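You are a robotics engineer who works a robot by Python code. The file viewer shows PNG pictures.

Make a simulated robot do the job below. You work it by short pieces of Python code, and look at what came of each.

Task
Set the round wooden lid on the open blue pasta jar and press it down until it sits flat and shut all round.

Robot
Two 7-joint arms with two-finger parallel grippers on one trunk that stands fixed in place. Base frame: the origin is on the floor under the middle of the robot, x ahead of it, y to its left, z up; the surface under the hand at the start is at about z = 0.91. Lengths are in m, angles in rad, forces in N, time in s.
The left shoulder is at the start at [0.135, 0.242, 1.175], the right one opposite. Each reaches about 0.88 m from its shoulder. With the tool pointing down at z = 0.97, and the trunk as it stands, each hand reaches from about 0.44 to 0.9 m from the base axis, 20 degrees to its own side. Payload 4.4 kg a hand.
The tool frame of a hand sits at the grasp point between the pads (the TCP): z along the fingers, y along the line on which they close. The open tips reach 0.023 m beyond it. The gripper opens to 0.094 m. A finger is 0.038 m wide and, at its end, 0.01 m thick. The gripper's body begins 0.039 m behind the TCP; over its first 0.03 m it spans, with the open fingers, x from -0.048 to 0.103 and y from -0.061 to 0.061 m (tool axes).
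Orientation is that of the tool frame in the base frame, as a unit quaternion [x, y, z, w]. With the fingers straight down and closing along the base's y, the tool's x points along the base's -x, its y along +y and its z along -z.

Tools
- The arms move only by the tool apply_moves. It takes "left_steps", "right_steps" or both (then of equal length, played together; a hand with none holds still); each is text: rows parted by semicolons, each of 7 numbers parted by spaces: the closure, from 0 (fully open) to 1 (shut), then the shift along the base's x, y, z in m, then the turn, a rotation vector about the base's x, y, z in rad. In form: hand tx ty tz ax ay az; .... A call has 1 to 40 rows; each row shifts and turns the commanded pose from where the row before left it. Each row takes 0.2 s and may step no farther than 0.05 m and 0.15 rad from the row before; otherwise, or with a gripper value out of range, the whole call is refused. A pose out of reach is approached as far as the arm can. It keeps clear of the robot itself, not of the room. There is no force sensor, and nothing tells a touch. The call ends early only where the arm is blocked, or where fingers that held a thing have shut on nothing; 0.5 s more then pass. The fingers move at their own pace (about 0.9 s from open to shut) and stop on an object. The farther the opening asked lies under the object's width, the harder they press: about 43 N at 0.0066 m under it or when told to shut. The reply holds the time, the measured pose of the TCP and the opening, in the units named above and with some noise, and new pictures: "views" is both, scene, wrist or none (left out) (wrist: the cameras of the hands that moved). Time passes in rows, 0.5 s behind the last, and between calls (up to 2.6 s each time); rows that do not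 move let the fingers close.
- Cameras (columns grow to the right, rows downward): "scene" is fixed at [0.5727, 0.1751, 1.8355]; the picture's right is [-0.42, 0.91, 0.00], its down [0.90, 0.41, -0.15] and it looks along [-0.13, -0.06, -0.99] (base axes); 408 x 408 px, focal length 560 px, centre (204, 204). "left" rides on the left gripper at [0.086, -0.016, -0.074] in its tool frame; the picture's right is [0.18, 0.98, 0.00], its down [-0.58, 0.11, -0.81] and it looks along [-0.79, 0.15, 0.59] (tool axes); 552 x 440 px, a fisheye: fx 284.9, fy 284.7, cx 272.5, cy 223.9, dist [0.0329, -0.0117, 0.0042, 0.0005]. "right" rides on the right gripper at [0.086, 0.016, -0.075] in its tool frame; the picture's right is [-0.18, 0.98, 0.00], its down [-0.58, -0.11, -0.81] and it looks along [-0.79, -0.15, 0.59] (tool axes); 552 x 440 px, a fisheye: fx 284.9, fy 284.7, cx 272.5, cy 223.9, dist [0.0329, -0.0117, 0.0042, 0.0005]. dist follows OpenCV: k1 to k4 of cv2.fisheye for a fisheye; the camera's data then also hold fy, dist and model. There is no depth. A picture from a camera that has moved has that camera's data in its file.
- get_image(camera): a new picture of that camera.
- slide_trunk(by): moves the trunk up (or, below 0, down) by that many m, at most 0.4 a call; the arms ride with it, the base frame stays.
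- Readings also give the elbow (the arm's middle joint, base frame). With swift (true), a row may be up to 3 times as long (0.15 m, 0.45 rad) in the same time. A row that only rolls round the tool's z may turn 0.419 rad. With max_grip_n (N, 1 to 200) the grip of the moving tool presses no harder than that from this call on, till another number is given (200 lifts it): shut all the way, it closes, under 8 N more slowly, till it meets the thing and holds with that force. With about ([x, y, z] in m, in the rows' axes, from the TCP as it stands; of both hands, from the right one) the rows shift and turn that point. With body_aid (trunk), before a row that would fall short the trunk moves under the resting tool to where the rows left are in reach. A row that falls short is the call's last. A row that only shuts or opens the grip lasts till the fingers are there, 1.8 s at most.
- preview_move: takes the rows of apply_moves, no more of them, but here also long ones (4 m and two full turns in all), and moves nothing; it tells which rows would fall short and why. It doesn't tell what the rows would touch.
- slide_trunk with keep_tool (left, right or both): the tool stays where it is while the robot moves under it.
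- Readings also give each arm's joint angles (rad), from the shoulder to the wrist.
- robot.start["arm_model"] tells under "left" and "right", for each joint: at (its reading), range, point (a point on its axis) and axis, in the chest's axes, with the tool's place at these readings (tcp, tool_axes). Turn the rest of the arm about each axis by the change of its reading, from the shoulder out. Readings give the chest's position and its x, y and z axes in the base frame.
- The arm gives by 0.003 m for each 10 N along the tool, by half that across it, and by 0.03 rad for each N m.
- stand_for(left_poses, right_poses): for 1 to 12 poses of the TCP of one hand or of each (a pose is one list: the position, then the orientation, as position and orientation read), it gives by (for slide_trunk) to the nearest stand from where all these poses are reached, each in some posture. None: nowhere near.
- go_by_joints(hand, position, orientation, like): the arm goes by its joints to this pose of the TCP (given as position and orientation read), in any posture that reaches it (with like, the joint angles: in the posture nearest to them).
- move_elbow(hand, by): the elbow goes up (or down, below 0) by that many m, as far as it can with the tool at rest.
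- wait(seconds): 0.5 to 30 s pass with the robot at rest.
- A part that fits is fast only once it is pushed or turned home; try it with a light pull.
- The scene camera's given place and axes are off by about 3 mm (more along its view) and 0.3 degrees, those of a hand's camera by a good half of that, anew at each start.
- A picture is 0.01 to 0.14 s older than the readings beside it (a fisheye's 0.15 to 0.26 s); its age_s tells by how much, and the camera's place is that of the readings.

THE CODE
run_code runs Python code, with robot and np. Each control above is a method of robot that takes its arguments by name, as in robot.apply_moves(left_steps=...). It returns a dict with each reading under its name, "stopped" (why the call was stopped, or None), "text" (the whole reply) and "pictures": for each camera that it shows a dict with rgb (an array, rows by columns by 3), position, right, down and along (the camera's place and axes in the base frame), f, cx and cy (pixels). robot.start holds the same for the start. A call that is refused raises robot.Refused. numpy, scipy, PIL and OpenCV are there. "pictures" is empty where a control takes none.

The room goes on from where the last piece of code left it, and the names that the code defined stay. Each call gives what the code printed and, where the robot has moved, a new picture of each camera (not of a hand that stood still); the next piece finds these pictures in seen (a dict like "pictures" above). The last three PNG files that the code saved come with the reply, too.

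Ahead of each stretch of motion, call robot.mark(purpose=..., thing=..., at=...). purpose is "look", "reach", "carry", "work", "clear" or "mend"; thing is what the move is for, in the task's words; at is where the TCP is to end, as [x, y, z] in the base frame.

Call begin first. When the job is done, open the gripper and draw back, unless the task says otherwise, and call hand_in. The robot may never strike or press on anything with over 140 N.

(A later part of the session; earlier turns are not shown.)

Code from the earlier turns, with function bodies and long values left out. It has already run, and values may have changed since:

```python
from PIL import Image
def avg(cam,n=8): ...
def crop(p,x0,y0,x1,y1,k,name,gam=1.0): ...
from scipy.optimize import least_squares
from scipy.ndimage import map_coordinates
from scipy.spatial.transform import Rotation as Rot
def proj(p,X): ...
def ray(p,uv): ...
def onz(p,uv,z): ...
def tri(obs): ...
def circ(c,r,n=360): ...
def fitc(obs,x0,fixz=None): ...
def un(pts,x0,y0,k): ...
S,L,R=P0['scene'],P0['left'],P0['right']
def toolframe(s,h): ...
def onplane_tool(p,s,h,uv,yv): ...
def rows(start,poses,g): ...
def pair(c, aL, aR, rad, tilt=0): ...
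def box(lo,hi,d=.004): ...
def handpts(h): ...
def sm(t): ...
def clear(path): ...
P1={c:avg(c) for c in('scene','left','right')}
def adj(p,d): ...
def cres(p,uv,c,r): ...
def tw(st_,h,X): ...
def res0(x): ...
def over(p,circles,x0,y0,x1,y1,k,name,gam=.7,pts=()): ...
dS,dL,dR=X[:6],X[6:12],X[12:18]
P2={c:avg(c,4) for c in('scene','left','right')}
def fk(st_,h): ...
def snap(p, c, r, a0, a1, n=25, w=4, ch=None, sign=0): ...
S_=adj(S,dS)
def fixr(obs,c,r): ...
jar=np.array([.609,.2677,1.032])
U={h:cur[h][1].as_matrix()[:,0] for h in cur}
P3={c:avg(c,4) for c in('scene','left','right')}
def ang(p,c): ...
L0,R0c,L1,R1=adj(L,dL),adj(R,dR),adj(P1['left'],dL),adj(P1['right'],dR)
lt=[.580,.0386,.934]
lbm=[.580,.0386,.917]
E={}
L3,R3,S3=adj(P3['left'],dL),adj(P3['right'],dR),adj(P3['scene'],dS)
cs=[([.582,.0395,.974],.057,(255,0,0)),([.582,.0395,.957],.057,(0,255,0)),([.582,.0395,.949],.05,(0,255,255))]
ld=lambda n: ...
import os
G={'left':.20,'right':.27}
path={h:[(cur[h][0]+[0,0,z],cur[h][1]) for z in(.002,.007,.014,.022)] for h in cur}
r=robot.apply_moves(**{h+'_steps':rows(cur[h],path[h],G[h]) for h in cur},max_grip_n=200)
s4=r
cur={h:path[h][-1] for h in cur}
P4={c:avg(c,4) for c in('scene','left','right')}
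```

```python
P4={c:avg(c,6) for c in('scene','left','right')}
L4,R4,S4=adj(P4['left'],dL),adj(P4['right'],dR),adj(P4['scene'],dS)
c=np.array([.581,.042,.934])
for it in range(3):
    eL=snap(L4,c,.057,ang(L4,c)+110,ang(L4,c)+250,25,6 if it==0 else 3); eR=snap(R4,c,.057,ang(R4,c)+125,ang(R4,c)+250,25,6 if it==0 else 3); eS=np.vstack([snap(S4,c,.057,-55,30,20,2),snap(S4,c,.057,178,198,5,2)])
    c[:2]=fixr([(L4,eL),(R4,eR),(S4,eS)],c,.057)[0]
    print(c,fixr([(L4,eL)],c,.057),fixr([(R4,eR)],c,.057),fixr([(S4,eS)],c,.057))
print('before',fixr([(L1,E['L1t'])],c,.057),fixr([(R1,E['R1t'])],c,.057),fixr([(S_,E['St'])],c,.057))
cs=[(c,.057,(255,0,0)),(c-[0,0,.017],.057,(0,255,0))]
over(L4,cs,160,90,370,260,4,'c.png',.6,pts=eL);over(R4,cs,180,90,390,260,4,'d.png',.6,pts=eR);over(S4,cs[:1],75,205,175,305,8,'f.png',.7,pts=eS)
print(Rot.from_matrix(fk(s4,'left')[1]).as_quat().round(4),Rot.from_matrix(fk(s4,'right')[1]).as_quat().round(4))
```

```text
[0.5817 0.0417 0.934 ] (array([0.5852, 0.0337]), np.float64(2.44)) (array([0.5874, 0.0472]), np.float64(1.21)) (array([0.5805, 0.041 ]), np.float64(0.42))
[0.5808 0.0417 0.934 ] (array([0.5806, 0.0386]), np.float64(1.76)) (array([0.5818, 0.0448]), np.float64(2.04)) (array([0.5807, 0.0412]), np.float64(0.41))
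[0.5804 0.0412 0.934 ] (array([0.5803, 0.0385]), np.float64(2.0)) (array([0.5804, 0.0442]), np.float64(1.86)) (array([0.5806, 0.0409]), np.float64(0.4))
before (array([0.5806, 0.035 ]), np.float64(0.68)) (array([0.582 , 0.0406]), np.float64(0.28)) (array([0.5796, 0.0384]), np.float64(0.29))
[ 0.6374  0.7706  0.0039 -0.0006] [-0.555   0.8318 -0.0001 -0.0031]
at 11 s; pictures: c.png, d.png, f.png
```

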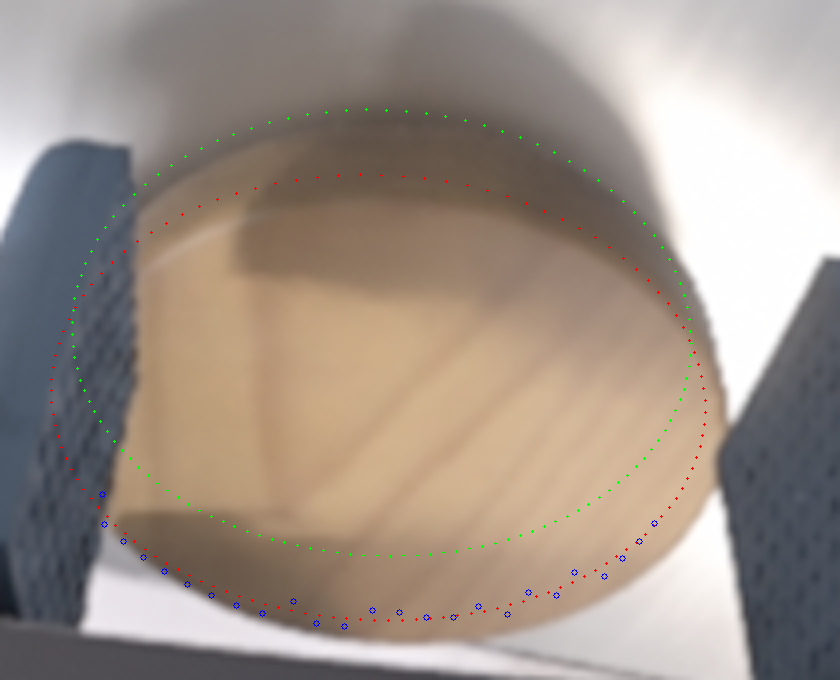

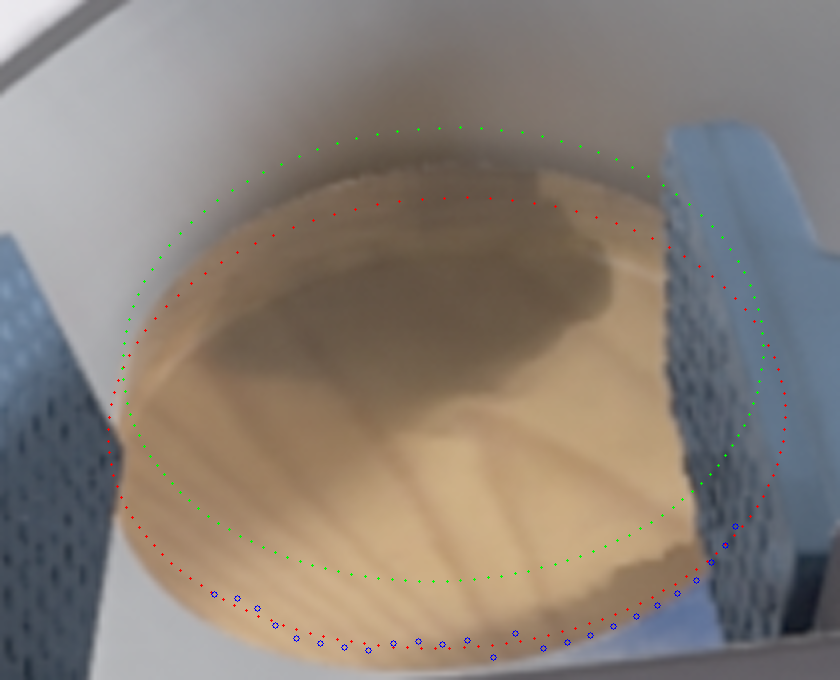

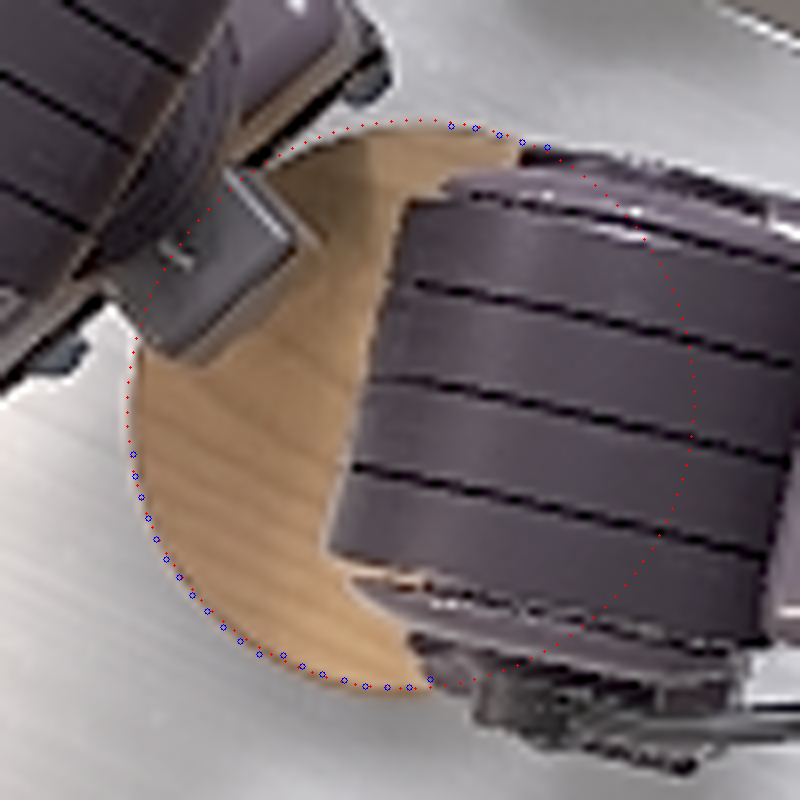

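```python
r=robot.wait(seconds=0.5); print(r['text']); s5=r
P5={c:avg(c,6) for c in('scene','left','right')}
L5,R5,S5=adj(P5['left'],dL),adj(P5['right'],dR),adj(P5['scene'],dS)
c=np.array([.582,.042,.934])
for it in range(3):
    eL=snap(L5,c,.057,ang(L5,c)+110,ang(L5,c)+235,25,8 if it==0 else 5); eR=snap(R5,c,.057,ang(R5,c)+110,ang(R5,c)+220,25,8 if it==0 else 5); eS=np.vstack([snap(S5,c,.057,-55,20,20,2),snap(S5,c,.057,178,198,5,2)])
    c[:2]=fixr([(L5,eL),(R5,eR),(S5,eS)],c,.057)[0]
    print(c,fixr([(L5,eL)],c,.057),fixr([(R5,eR)],c,.057),fixr([(S5,eS)],c,.057))
cs=[(c,.057,(255,0,0)),(c-[0,0,.017],.057,(0,255,0))]
over(L5,cs,160,90,370,260,4,'c.png',.6,pts=eL);over(R5,cs,180,90,390,260,4,'d.png',.6,pts=eR);over(S5,cs[:1],75,205,175,305,8,'f.png',.7,pts=eS)
for h in cur: print(h,fk(s5,h)[0].round(4),Rot.from_matrix(fk(s5,h)[1]).as_quat().round(4),P4[h]['position'],P5[h]['position'],P4[h]['along'],P5[h]['along'],P1[h]['along'])
```

```text
time: 11.6
left_position: [0.5708, 0.101, 0.9859]
left_orientation: [0.639, 0.769, 0.003, 0.0]
left_width: 0.0753
left_joint angles: [1.45, 0.909, -1.101, 1.97, 1.438, -1.634, -0.04]
left_elbow: [0.4644, 0.4296, 1.1329]
right_position: [0.5579, -0.0199, 0.9851]
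right_orientation: [-0.555, 0.832, 0.0, -0.004]
right_width: 0.0674
right_joint angles: [1.606, 0.745, -1.251, 1.897, -1.658, 1.559, -2.834]
right_elbow: [0.4963, -0.3614, 1.1542]
trunk travel left (down, up): [-0.185, 0.204]
chest position: [0.0979, 0.0001, 1.1771]
chest axes: [[0.9657, 0.0, -0.2596], [0.0, 1.0, 0.0], [0.2596, 0.0, 0.9657]]
[0.582  0.0415 0.934 ] (array([0.5843, 0.0373]), np.float64(1.71)) (array([0.583 , 0.0482]), np.float64(2.13)) (array([0.5807, 0.0412]), np.float64(0.36))
[0.582  0.0414 0.934 ] (array([0.5841, 0.0374]), np.float64(1.16)) (array([0.583 , 0.0458]), np.float64(0.12)) (array([0.5807, 0.0413]), np.float64(0.37))
[0.582  0.0413 0.934 ] (array([0.5841, 0.0375]), np.float64(0.82)) (array([0.583 , 0.0458]), np.float64(0.12)) (array([0.5807, 0.0413]), np.float64(0.36))
left [0.5714 0.1005 0.9858] [ 0.6385  0.7696  0.0038 -0.0007] [0.5387 0.1809 1.0603] [0.5387 0.1811 1.0602] [ 0.2965 -0.7471 -0.5949] [ 0.2964 -0.7472 -0.5948] [ 0.2832 -0.7526 -0.5945]
right [ 0.5584 -0.0186  0.9847] [-0.555   0.8318 -0.     -0.0031] [ 0.5097 -0.0915  1.0595] [ 0.5097 -0.0916  1.0595] [ 0.439   0.6727 -0.5956] [ 0.4389  0.6729 -0.5956] [ 0.4332  0.6768 -0.5951]
at 12 s; pictures: scene, c.png, d.png, f.png
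```

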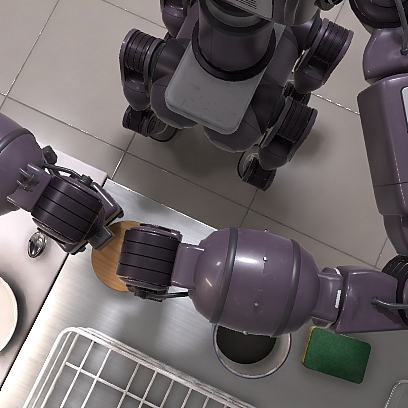

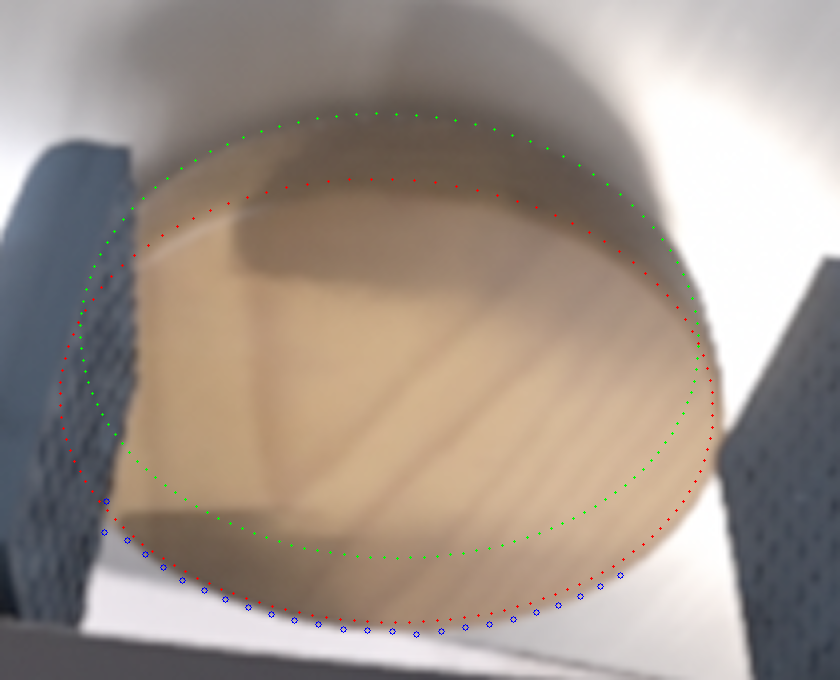

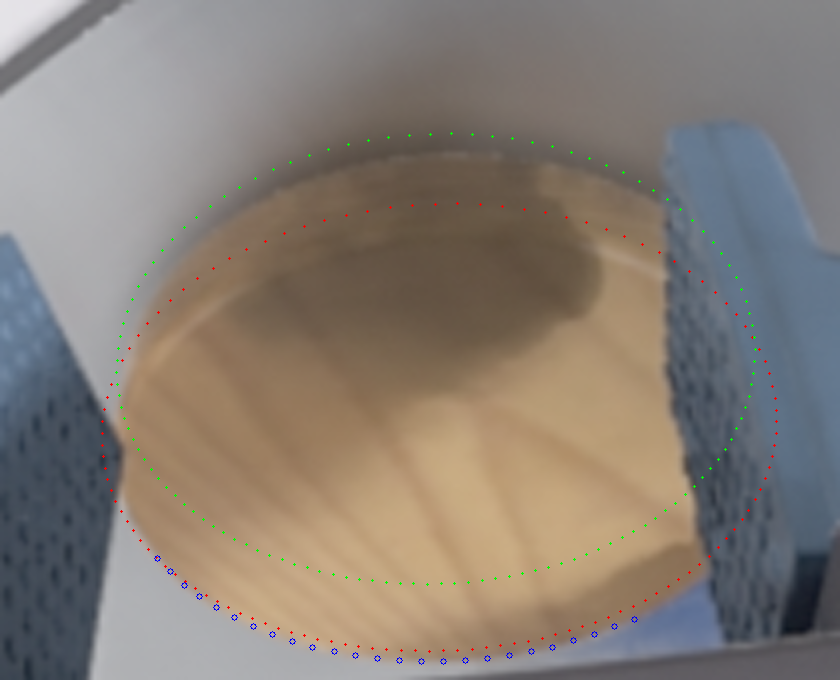

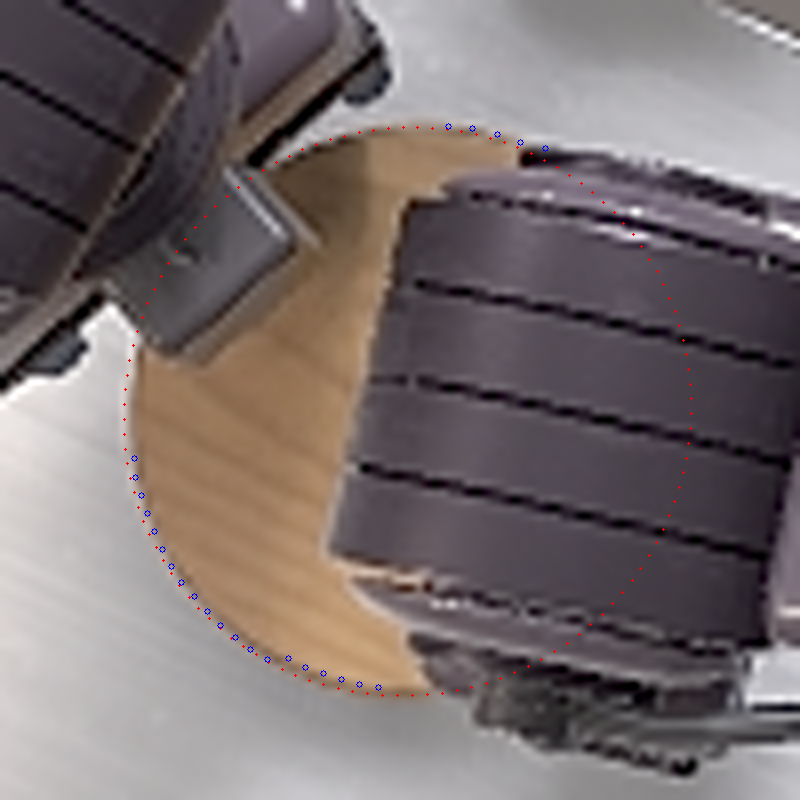

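```python
lid=np.array([.5817,.0420,.936])
cur={'left':(np.array([.5711,.1005,.9857]),Rot.from_quat([.6385,.7696,.0038,0])),'right':(np.array([.5583,-.0190,.9846]),Rot.from_quat([-.555,.8318,0,-.002]))}
aL,aR=77,69
g1=pair([*lid[:2],.941],aL,aR,.072); g2=pair([*lid[:2],.941],aL,aR,.0643)
path={}
for h in cur:
    p0,r0=cur[h]; d=g1[h][0]-p0; rv=(g1[h][1]*r0.inv()).as_rotvec()
    path[h]=[(p0+d*[a,a,b],Rot.from_rotvec(rv*a)*r0) for a,b in((.45,.1),(.9,.33),(1,.63),(1,.88),(1,1))]
    path[h]+=[(g1[h][0]+(g2[h][0]-g1[h][0])*t,g2[h][1]) for t in(.45,.8,1)]
clear(path)
G={'left':.362,'right':.352}
st={h+'_steps':rows(cur[h],path[h],G[h]) for h in cur}
print(robot.preview_move(**st)['text'])
seq=[g2,pair([*lid[:2],1.09],aL,aR,.0643),pair([*jar[:2],1.09],aL,aR,.0643),pair([*jar[:2],1.04],aL,aR,.0643)]
print(robot.preview_move(**{h+'_steps':rows(cur[h],[q[h] for q in seq],G[h]) for h in cur})['text'])
```

```text
0 [0.569 0.106 0.981] [ 0.557 -0.022  0.98 ] hands 0.024 jar 0.022 rack 0.066
1 [0.566 0.111 0.971] [ 0.556 -0.025  0.97 ] hands 0.032 jar 0.023 rack 0.068
2 [0.566 0.112 0.958] [ 0.556 -0.025  0.957] hands 0.034 jar 0.023 rack 0.069
3 [0.566 0.112 0.946] [ 0.556 -0.025  0.946] hands 0.034 jar 0.023 rack 0.069
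4 [0.566 0.112 0.941] [ 0.556 -0.025  0.941] hands 0.034 jar 0.023 rack 0.069
5 [0.566 0.109 0.941] [ 0.557 -0.022  0.941] hands 0.027 jar 0.024 rack 0.068
6 [0.567 0.106 0.941] [ 0.558 -0.019  0.941] hands 0.022 jar 0.025 rack 0.067
7 [0.567 0.105 0.941] [ 0.559 -0.018  0.941] hands 0.019 jar 0.026 rack 0.067
every row is in reach
every row is in reach
at 12 s; pictures: scene
```

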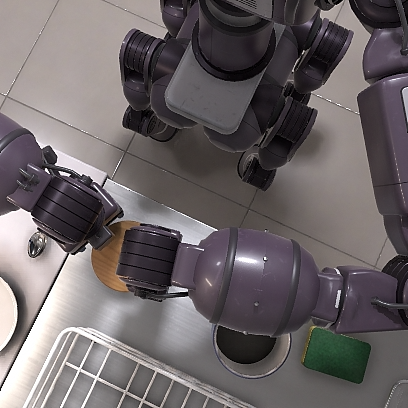

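```python
robot.mark(purpose='mend',thing='round wooden lid',at=[round(float(v),4) for v in g2['right'][0]])
r=robot.apply_moves(**st)
print(r['text']); s6=r; cur={h:path[h][-1] for h in cur}
def rep(r):
    for h in cur:
        p,A=fk(r,h); u=cur[h][1].as_matrix()
        print(h,'cmd',cur[h][0].round(4),'fk',p.round(4),'dev tool mm',(((p-cur[h][0])@u)*1000).round(1),(((np.array(r[h+'_position'])-cur[h][0])@u)*1000).round(1),'rot',(Rot.from_matrix(A)*cur[h][1].inv()).as_rotvec().round(4),r[h+'_width'])
rep(r)
P6={c:avg(c,4) for c in('scene','left','right')}
Image.fromarray(np.vstack([np.hstack([crop(P[h],170,150,380,280,4,None,.5) for h in('left','right')]) for P in(P2,P6)])).save('a.png')
```

```text
time: 13.3
left_position: [0.5669, 0.1073, 0.9407]
left_orientation: [0.621, 0.784, 0.002, -0.002]
left_width: 0.0596
left_joint angles: [1.377, 0.904, -1.136, 1.965, 1.36, -1.581, -0.016]
left_elbow: [0.4565, 0.4353, 1.1074]
right_position: [0.5583, -0.0192, 0.9413]
right_orientation: [-0.563, 0.827, -0.002, -0.004]
right_width: 0.0611
right_joint angles: [1.55, 0.724, -1.299, 1.876, -1.733, 1.511, -2.862]
right_elbow: [0.495, -0.3572, 1.1328]
left joints allow a turn about the tool's z of: [2.967, -2.269]
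right joints allow a turn about the tool's z of: [2.269, 0.0]
trunk travel left (down, up): [-0.185, 0.204]
chest position: [0.0977, 0.0002, 1.1772]
chest axes: [[0.9658, 0.0, -0.2593], [0.0, 1.0, 0.0], [0.2593, 0.0, 0.9658]]
left cmd [0.5672 0.1047 0.941 ] fk [0.5677 0.1078 0.9409] dev tool mm [3.  1.2 0.1] [2.7 0.3 0.3] rot [ 0.0056 -0.0003  0.0006] 0.0596
right cmd [ 0.5587 -0.018   0.941 ] fk [ 0.5583 -0.02    0.9406] dev tool mm [ 2.  -0.4  0.4] [ 1.2 -0.1 -0.3] rot [-0.0082  0.0041 -0.0087] 0.0611
at 13 s; pictures: scene, right, left, a.png
```

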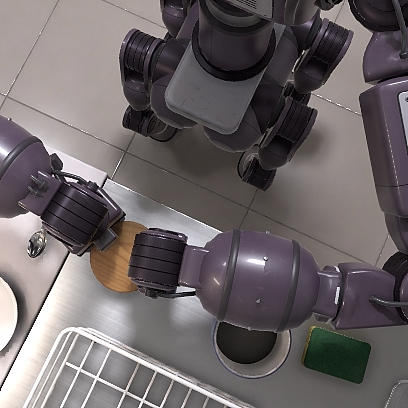

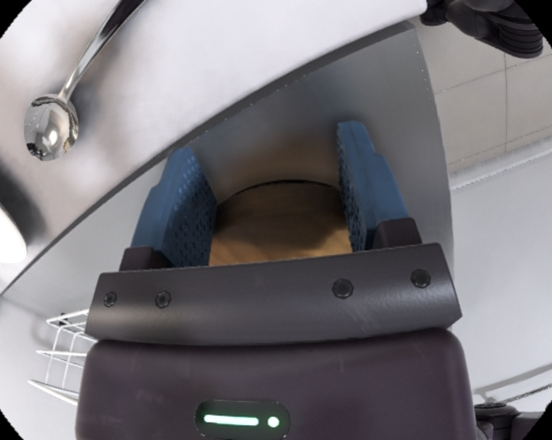

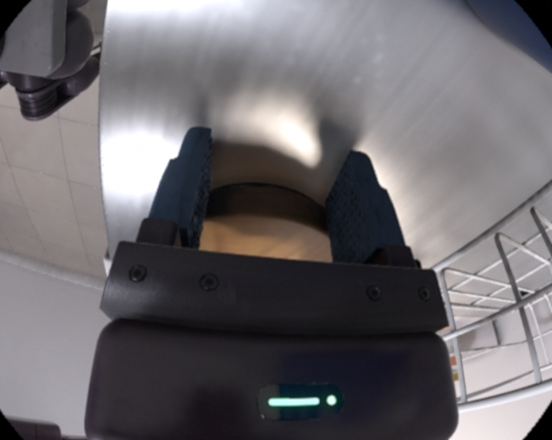

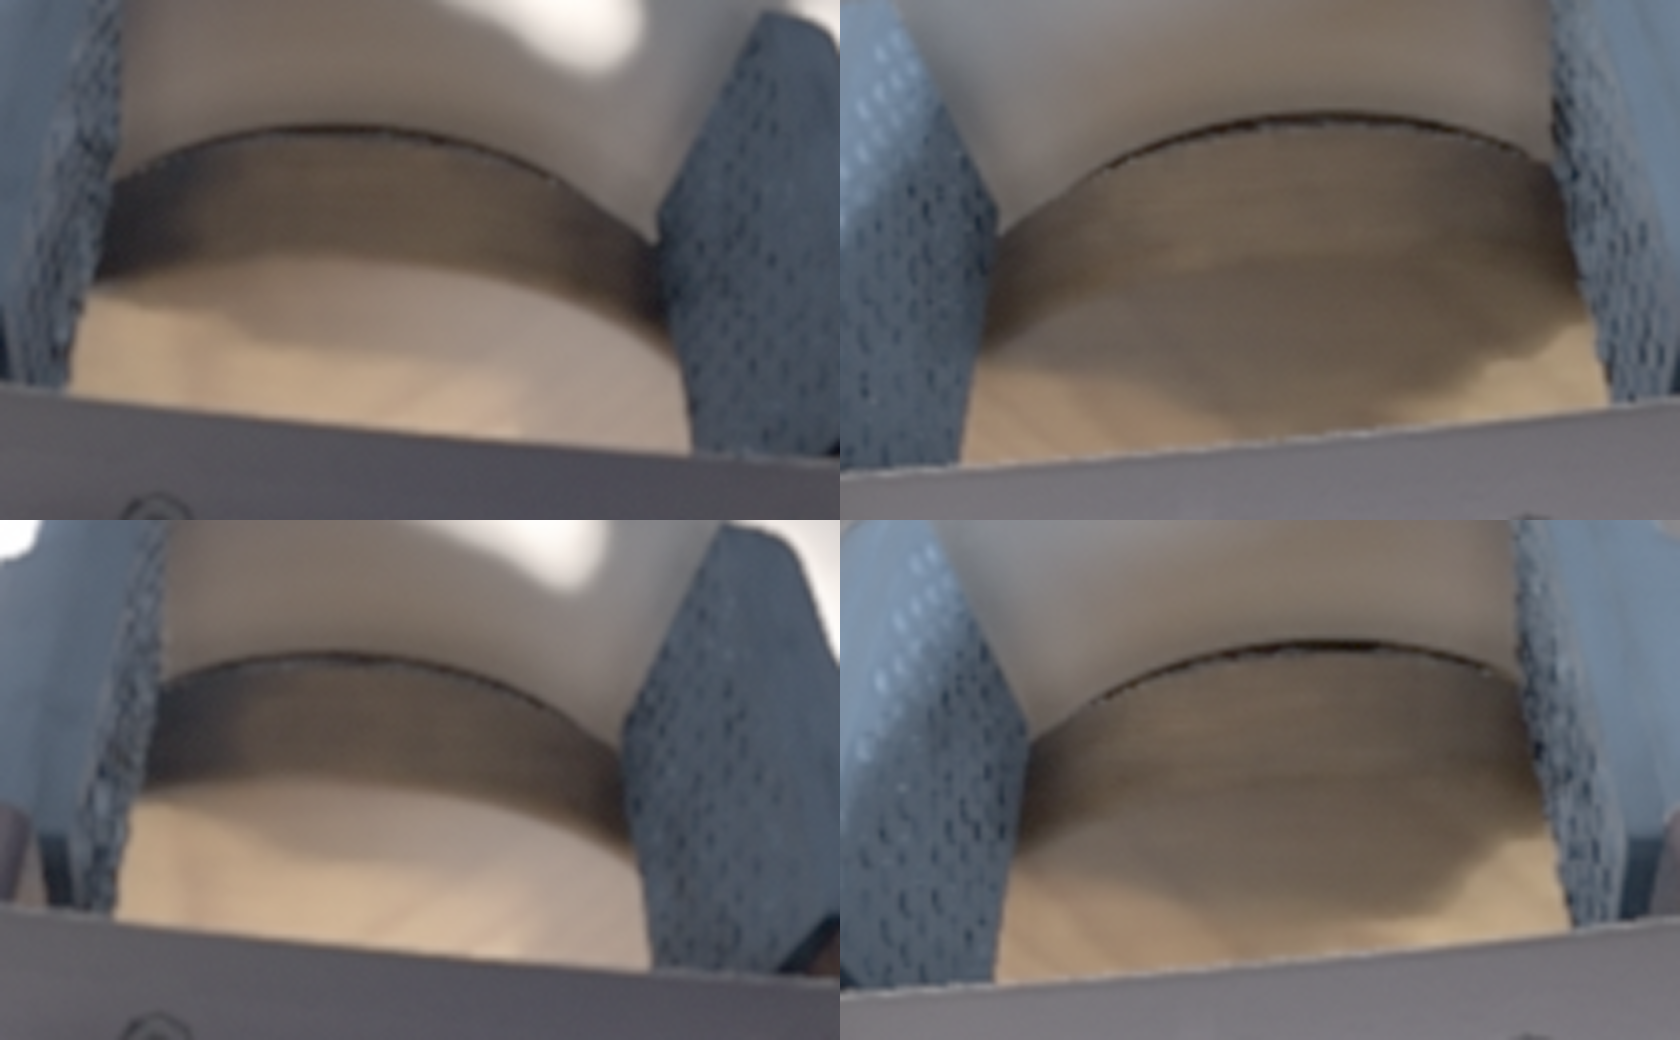

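```python
path={h:[(cur[h][0]+[0,0,z],cur[h][1]) for z in(.002,.007,.015)] for h in cur}
robot.mark(purpose='carry',thing='round wooden lid',at=[round(float(v),4) for v in pair([*jar[:2],1.055],aL,aR,.0643)['right'][0]])
r=robot.apply_moves(**{h+'_steps':rows(cur[h],path[h],G[h]) for h in cur})
print(r['stopped'],r['time']); s7=r; cur={h:path[h][-1] for h in cur}; rep(r)
P7={c:avg(c,4) for c in('scene','left','right')}
Image.fromarray(np.vstack([np.hstack([crop(P[h],170,150,380,280,4,None,.5) for h in('left','right')]) for P in(P6,P7)])).save('a.png')
N=22; D=np.array([*(jar[:2]-lid[:2]),0]); z0=cur['left'][0][2]
def prof(t):
    a=sm((t-.2)/.75); z=z0+(1.095-z0)*sm(t/.45)-(1.095-1.079)*sm((t-.75)/.25); return D*a+[0,0,z-z0]
path={h:[(cur[h][0]+prof(i/N),cur[h][1]) for i in range(1,N+1)] for h in cur}
clear(path)
st={h+'_steps':rows(cur[h],path[h],G[h]) for h in cur}
print(robot.preview_move(**st)['text'])
```

```text
None 14.3
left cmd [0.5672 0.1047 0.956 ] fk [0.5677 0.1081 0.9556] dev tool mm [3.2 1.2 0.4] [2.7 0.3 0.3] rot [ 0.0102 -0.0011  0.0038] 0.0597
right cmd [ 0.5587 -0.018   0.956 ] fk [ 0.5589 -0.0198  0.9555] dev tool mm [ 1.5 -0.9  0.5] [ 2.4 -0.1 -0.4] rot [-0.0086  0.0034 -0.0112] 0.0612
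0 [0.567 0.105 0.96 ] [ 0.559 -0.018  0.96 ] hands 0.019 jar 0.026 rack 0.067
1 [0.567 0.105 0.971] [ 0.559 -0.018  0.971] hands 0.019 jar 0.026 rack 0.067
2 [0.567 0.105 0.987] [ 0.559 -0.018  0.987] hands 0.019 jar 0.027 rack 0.067
3 [0.567 0.105 1.006] [ 0.559 -0.018  1.006] hands 0.019 jar 0.037 rack 0.067
4 [0.567 0.106 1.027] [ 0.559 -0.017  1.027] hands 0.019 jar 0.053 rack 0.067
5 [0.568 0.111 1.047] [ 0.559 -0.012  1.047] hands 0.019 jar 0.070 rack 0.066
6 [0.569 0.12  1.066] [ 0.56  -0.003  1.066] hands 0.019 jar 0.061 rack 0.066
7 [0.571 0.132 1.082] [0.562 0.01  1.082] hands 0.019 jar 0.054 rack 0.068
8 [0.572 0.147 1.092] [0.564 0.025 1.092] hands 0.019 jar 0.048 rack 0.070
9 [0.575 0.165 1.095] [0.566 0.042 1.095] hands 0.019 jar 0.041 rack 0.070
10 [0.577 0.184 1.095] [0.568 0.061 1.095] hands 0.019 jar 0.037 rack 0.068
11 [0.579 0.204 1.095] [0.571 0.082 1.095] hands 0.019 jar 0.037 rack 0.066
12 [0.582 0.225 1.095] [0.573 0.102 1.095] hands 0.019 jar 0.037 rack 0.064
13 [0.584 0.245 1.095] [0.576 0.122 1.095] hands 0.019 jar 0.037 rack 0.062
14 [0.587 0.264 1.095] [0.578 0.142 1.095] hands 0.019 jar 0.037 rack 0.060
15 [0.589 0.282 1.095] [0.58  0.16  1.095] hands 0.019 jar 0.037 rack 0.059
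16 [0.591 0.298 1.095] [0.582 0.176 1.095] hands 0.019 jar 0.037 rack 0.057
17 [0.592 0.312 1.092] [0.584 0.189 1.092] hands 0.019 jar 0.034 rack 0.054
18 [0.594 0.322 1.088] [0.585 0.199 1.088] hands 0.019 jar 0.030 rack 0.051
19 [0.594 0.328 1.084] [0.586 0.206 1.084] hands 0.019 jar 0.027 rack 0.048
20 [0.595 0.33  1.08 ] [0.586 0.208 1.08 ] hands 0.019 jar 0.024 rack 0.046
21 [0.595 0.33  1.079] [0.586 0.208 1.079] hands 0.019 jar 0.023 rack 0.045
every row is in reach
at 14 s; pictures: scene, right, left, a.png
```

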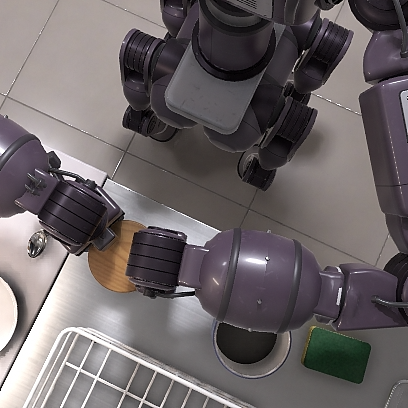

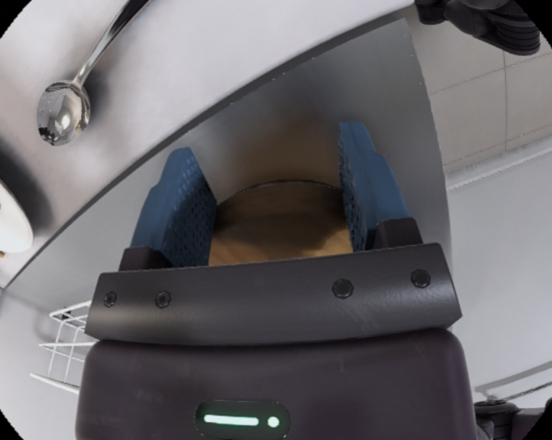

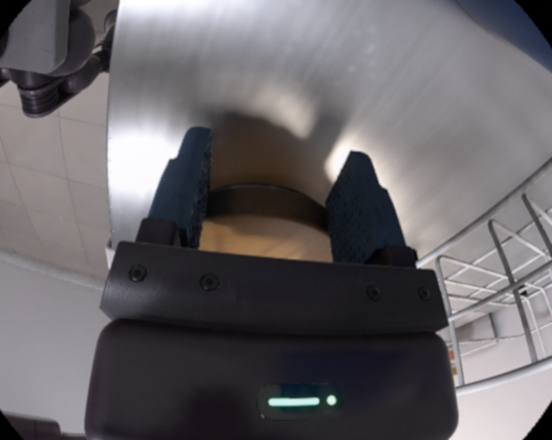

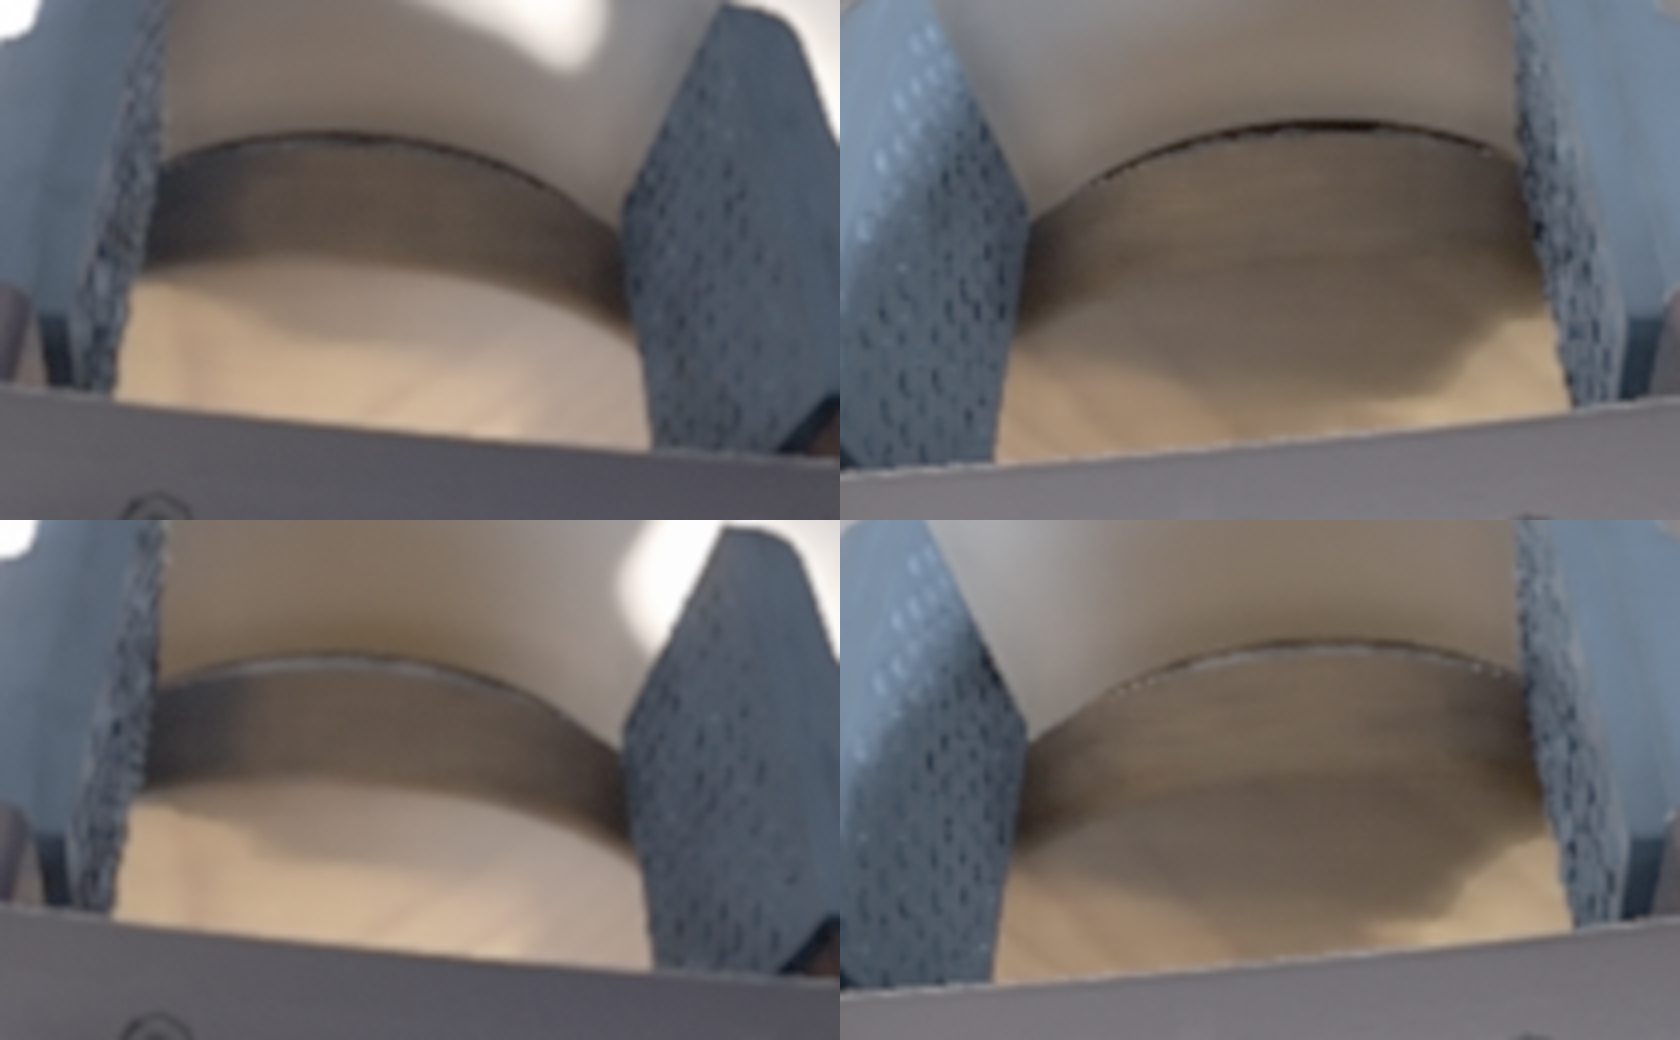

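```python
r=robot.apply_moves(**st)
print(r['text']); s8=r; cur={h:path[h][-1] for h in cur}; rep(r)
P8={c:avg(c,6) for c in('scene','left','right')}
L8,R8,S8=adj(P8['left'],dL),adj(P8['right'],dR),adj(P8['scene'],dS)
cs=[([*jar[:2],1.032],.0522,(255,0,0)),([*jar[:2],.91],.0545,(255,0,0)),([*jar[:2],1.057],.057,(0,255,0))]
over(L8,cs,150,20,390,270,5,'a.png',.6);over(R8,cs,160,20,400,270,5,'b.png',.6);over(S8,[([*jar[:2],1.074],.057,(0,255,0))],195,280,315,400,8,'c.png',.7)
```

```text
time: 18.9
left_position: [0.5959, 0.3352, 1.0786]
left_orientation: [0.621, 0.784, 0.002, -0.002]
left_width: 0.0598
left_joint angles: [1.344, 1.435, -0.892, 1.916, 1.663, -1.658, -0.527]
left_elbow: [0.3367, 0.5598, 1.2093]
right_position: [0.5853, 0.206, 1.0791]
right_orientation: [-0.563, 0.826, -0.004, -0.003]
right_width: 0.0608
right_joint angles: [1.93, 0.194, -1.213, 1.213, -1.548, 1.655, -2.915]
right_elbow: [0.5024, -0.1297, 1.2156]
left joints allow a turn about the tool's z of: [2.443, -2.269]
right joints allow a turn about the tool's z of: [2.269, 0.0]
trunk travel left (down, up): [-0.185, 0.204]
chest position: [0.0979, 0.0003, 1.1772]
chest axes: [[0.9654, 0.0, -0.2607], [0.0, 1.0, 0.0], [0.2607, 0.0, 0.9654]]
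left cmd [0.5945 0.3304 1.079 ] fk [0.5954 0.3337 1.0782] dev tool mm [3.  1.6 0.8] [4.4 2.4 0.4] rot [0.0085 0.0012 0.0046] 0.0598
right cmd [0.586  0.2077 1.079 ] fk [0.5865 0.2061 1.0789] dev tool mm [ 1.3 -1.   0.1] [ 1.8  0.  -0.1] rot [-0.0099 -0.0009 -0.0096] 0.0608
at 19 s; pictures: scene, right, left, a.png, b.png, c.png
```

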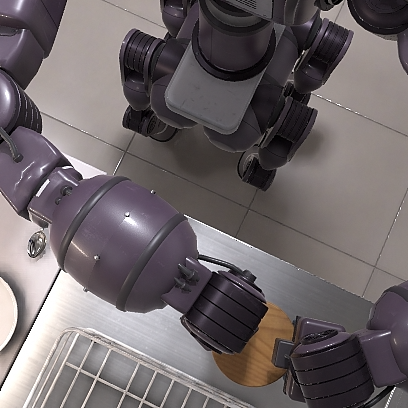

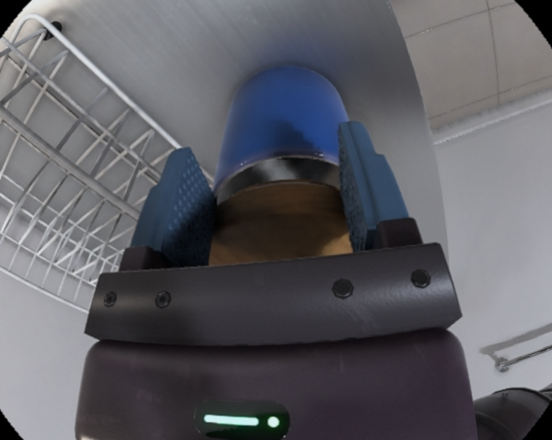

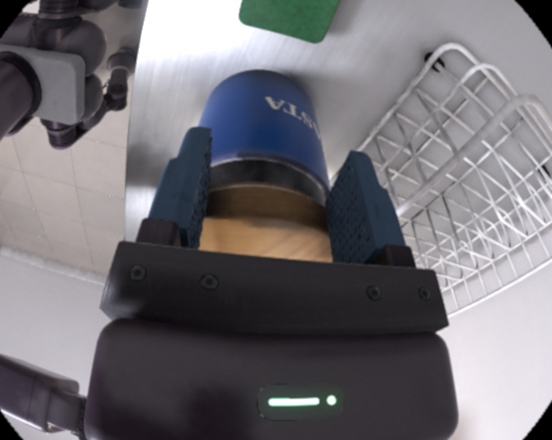

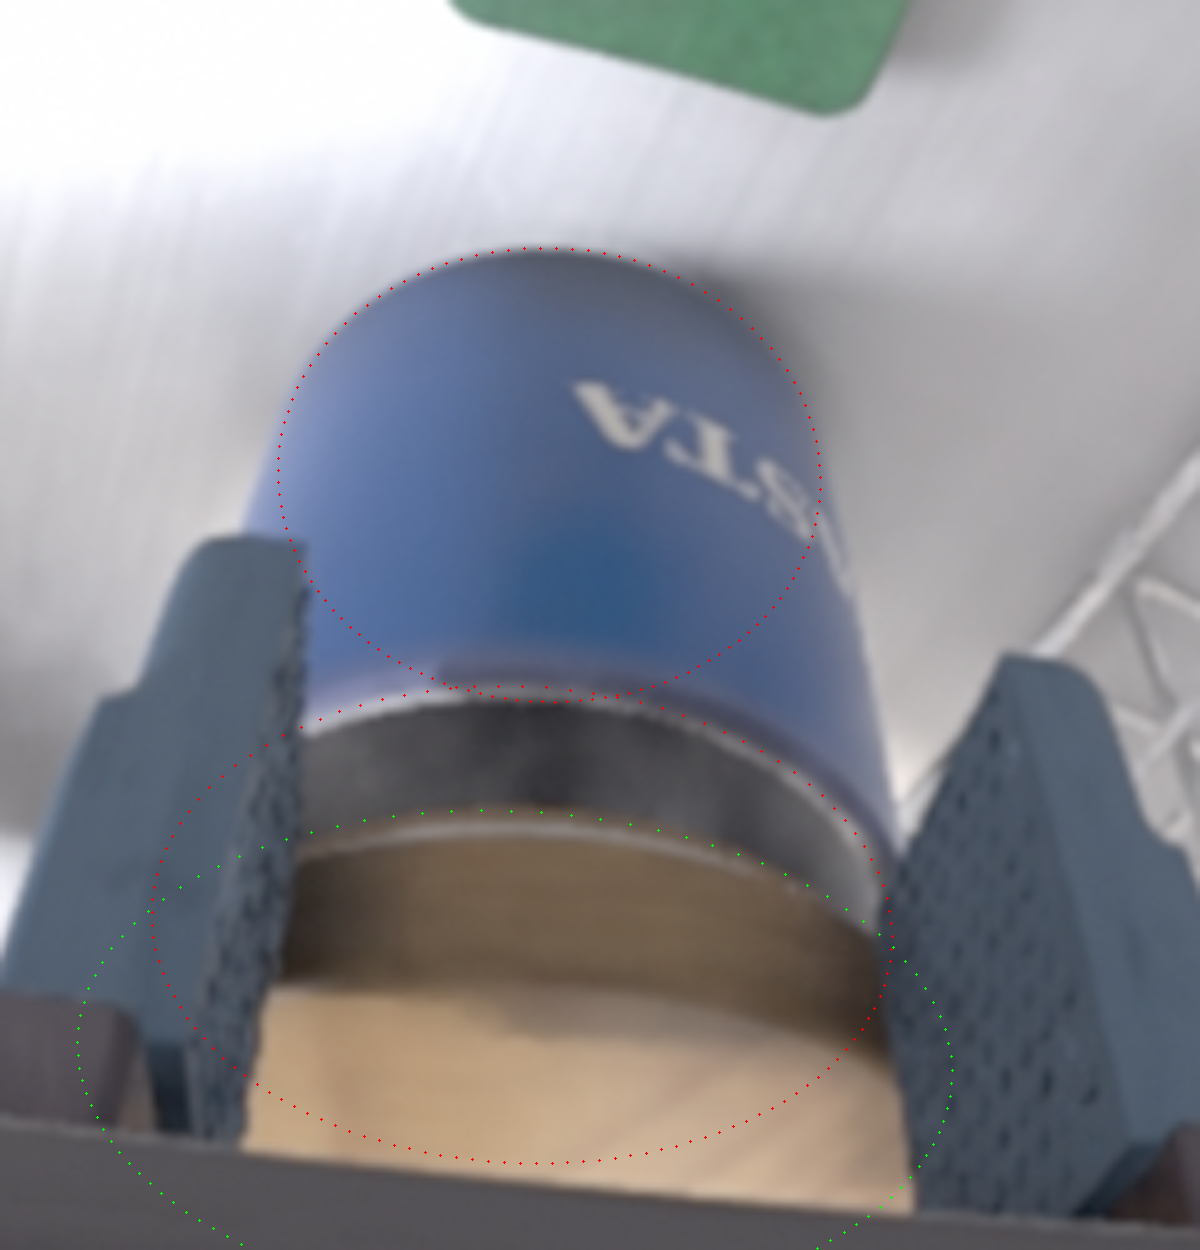

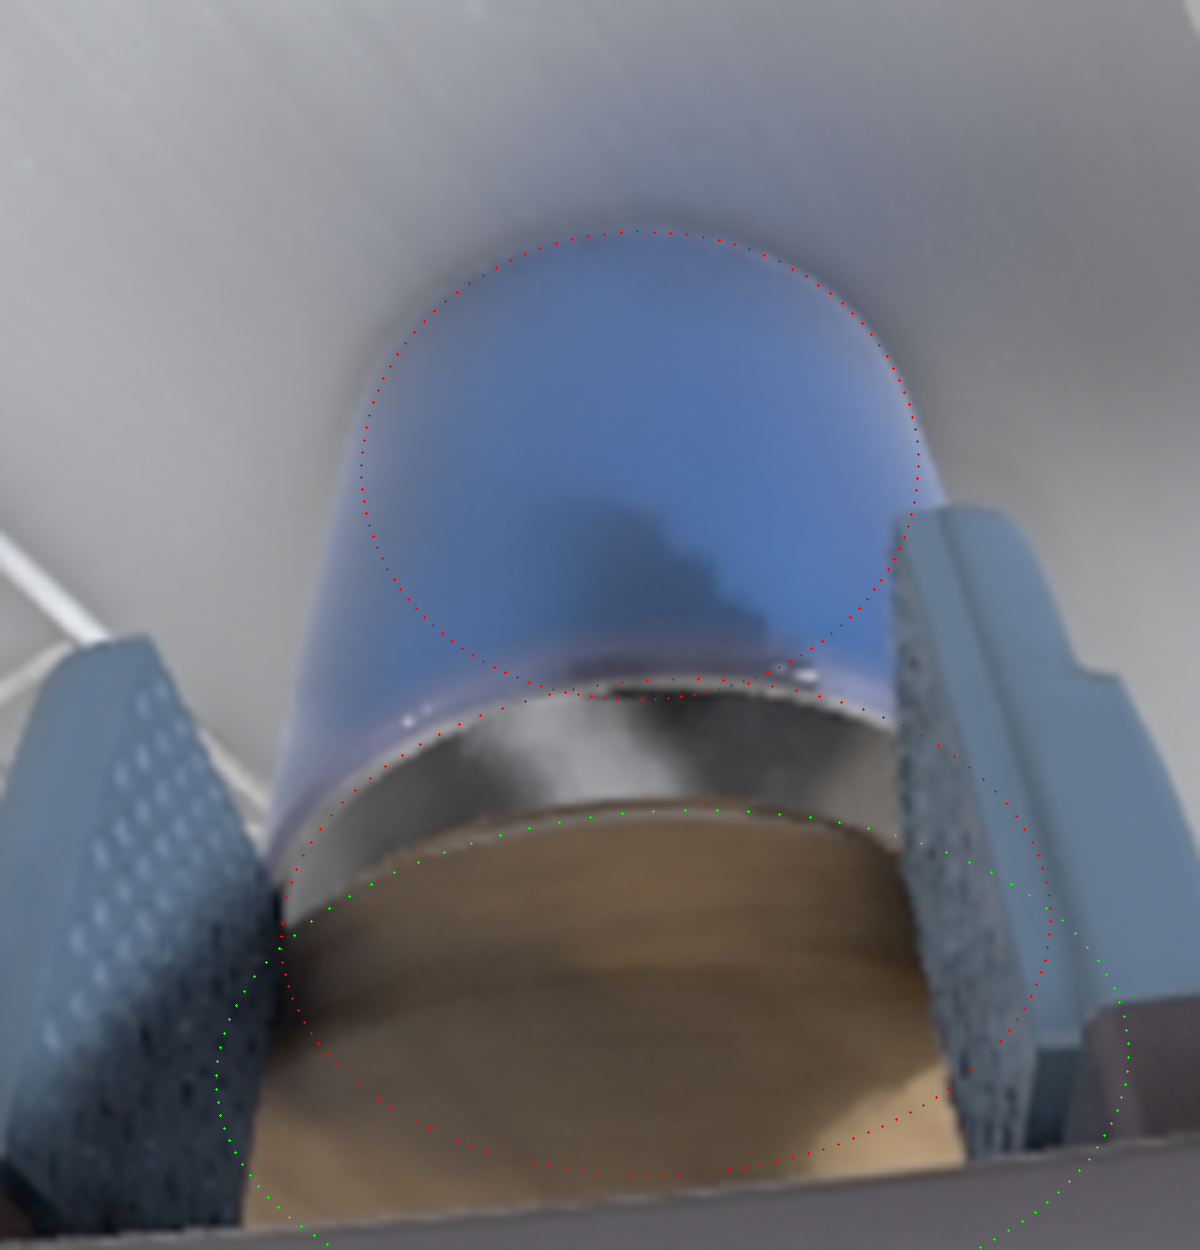

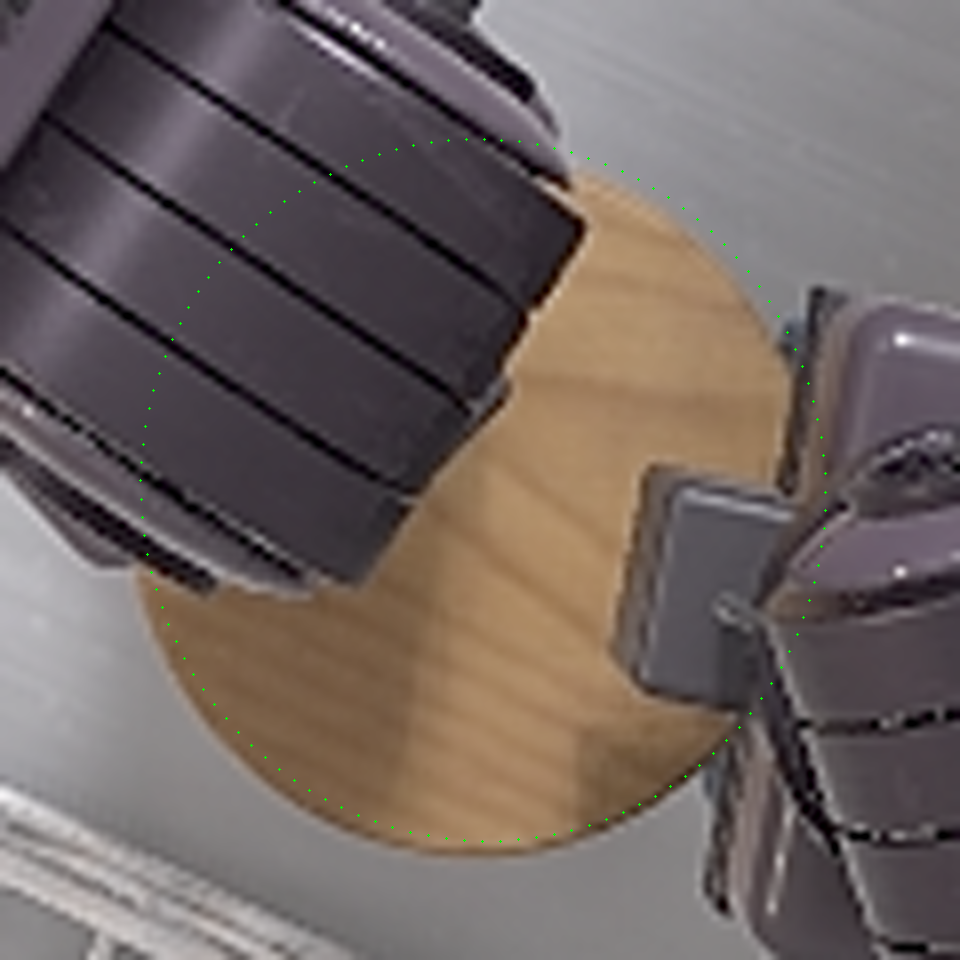

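```python
def ridge(p,c,r,a0,a1,n=40,w=2.5):
    a=np.radians(np.linspace(a0,a1,n)); U=np.stack([np.cos(a),np.sin(a),0*a],1); out=[]
    for u in U:
        q=proj(p,np.array(c)+r*u)[0]; ni=proj(p,np.array(c)+(r+1e-4)*u)[0]-q; ni/=np.linalg.norm(ni)
        d=np.arange(-w,w,.05); z=q+d[:,None]*ni
        v=map_coordinates(p['rgb'][...,0],[z[:,1],z[:,0]],order=3); out.append(z[np.argmax(v)])
    return np.array(out)
ej=ridge(S_,jar,.052,0,355,60); print('jar ring scene',fitc([(S_,ej)],[*jar,.052],1.032))
ej2=snap(S_,jar,.0535,0,355,60,1.5,ch=[-1,0,0]); print('jar ring outer',fitc([(S_,ej2)],[*jar,.052],1.032))
eb=snap(S_,[*jar[:2],.912],.0493,-40,150,40,2,ch=[1,1,1]); print('jar floor',fitc([(S_,eb)],[*jar,.05],.912))
c=np.array([.612,.2677,1.074])
el=np.vstack([snap(S8,c,.057,-45,62,30,2.5,ch=[-1,0,1]),snap(S8,c,.057,145,183,15,2.5,ch=[-1,0,1])]); print('lid scene',fitc([(S8,el)],[*c,.057],1.072))
el=np.vstack([snap(S8,c,.057,-45,62,30,2.5,ch=[0,0,1]),snap(S8,c,.057,145,183,15,2.5,ch=[0,0,1])]); print('lid scene',fitc([(S8,el)],[*c,.057],1.072))
# from the fingers
pts=[]
for h in cur:
    p,A=fk(s8,h); p=(p*2+np.array(s8[h+'_position']))/3; w=s8[h+'_width']
    pts+=[p+A@[-.0185,sg*w/2,.012] for sg in(-1,1)]
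pts=np.array(pts); o=least_squares(lambda x:np.linalg.norm(pts[:,:2]-x[:2],axis=1)-x[2],[.61,.268,.057]); print('lid by fingers',o.x.round(4),o.fun.round(4),pts[:,2].round(4))
# wrist views: inner edge of the rim's near side, plug's lower edge
W={}
for n,p in(('L',L8),('R',R8)):
    a=ang(p,jar); a0,a1=(-45,25) if n=='L' else (-25,45)
    W[n+'j']=snap(p,jar,.0505,a+a0,a+a1,25,4,ch=[1,1,1])
    W[n+'p']=snap(p,[*c[:2],1.048],.05,a-25,a+25,20,4,ch=[-1,0,1])
    W[n+'b']=snap(p,[*jar[:2],.91],.0545,a-70,a+70,30,3,ch=[1,0,-1])
    print(n,'rim',fixr([(p,W[n+'j'])],jar,.0505),'plug',fixr([(p,W[n+'p'])],[*c[:2],1.048],.05),'base',fixr([(p,W[n+'b'])],[*jar[:2],.91],.0545))
    over(p,[],180,50,380,240,6,n+'.png',.6,pts=np.vstack([W[n+'j'],W[n+'p'],W[n+'b']]))
```

```text
jar ring scene (array([0.61  , 0.2676, 1.032 , 0.052 ]), np.float64(0.16))
jar ring outer (array([0.6101, 0.2676, 1.032 , 0.0533]), np.float64(0.09))
jar floor (array([0.6104, 0.2677, 0.912 , 0.0505]), np.float64(0.11))
lid scene (array([0.6118, 0.2666, 1.072 , 0.0574]), np.float64(0.05))
lid scene (array([0.6124, 0.2676, 1.072 , 0.057 ]), np.float64(0.56))
lid by fingers [0.6109 0.2685 0.0575] [-0.0001  0.0001 -0.0001  0.0001] [1.0661 1.0662 1.0669 1.0667]
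L rim (array([0.6091, 0.2675]), np.float64(0.16)) plug (array([0.611 , 0.2673]), np.float64(0.11)) base (array([0.609 , 0.2668]), np.float64(0.84))
R rim (array([0.6096, 0.2667]), np.float64(1.13)) plug (array([0.6121, 0.2657]), np.float64(1.73)) base (array([0.6097, 0.2667]), np.float64(0.42))
at 19 s; pictures: L.png, R.png
```

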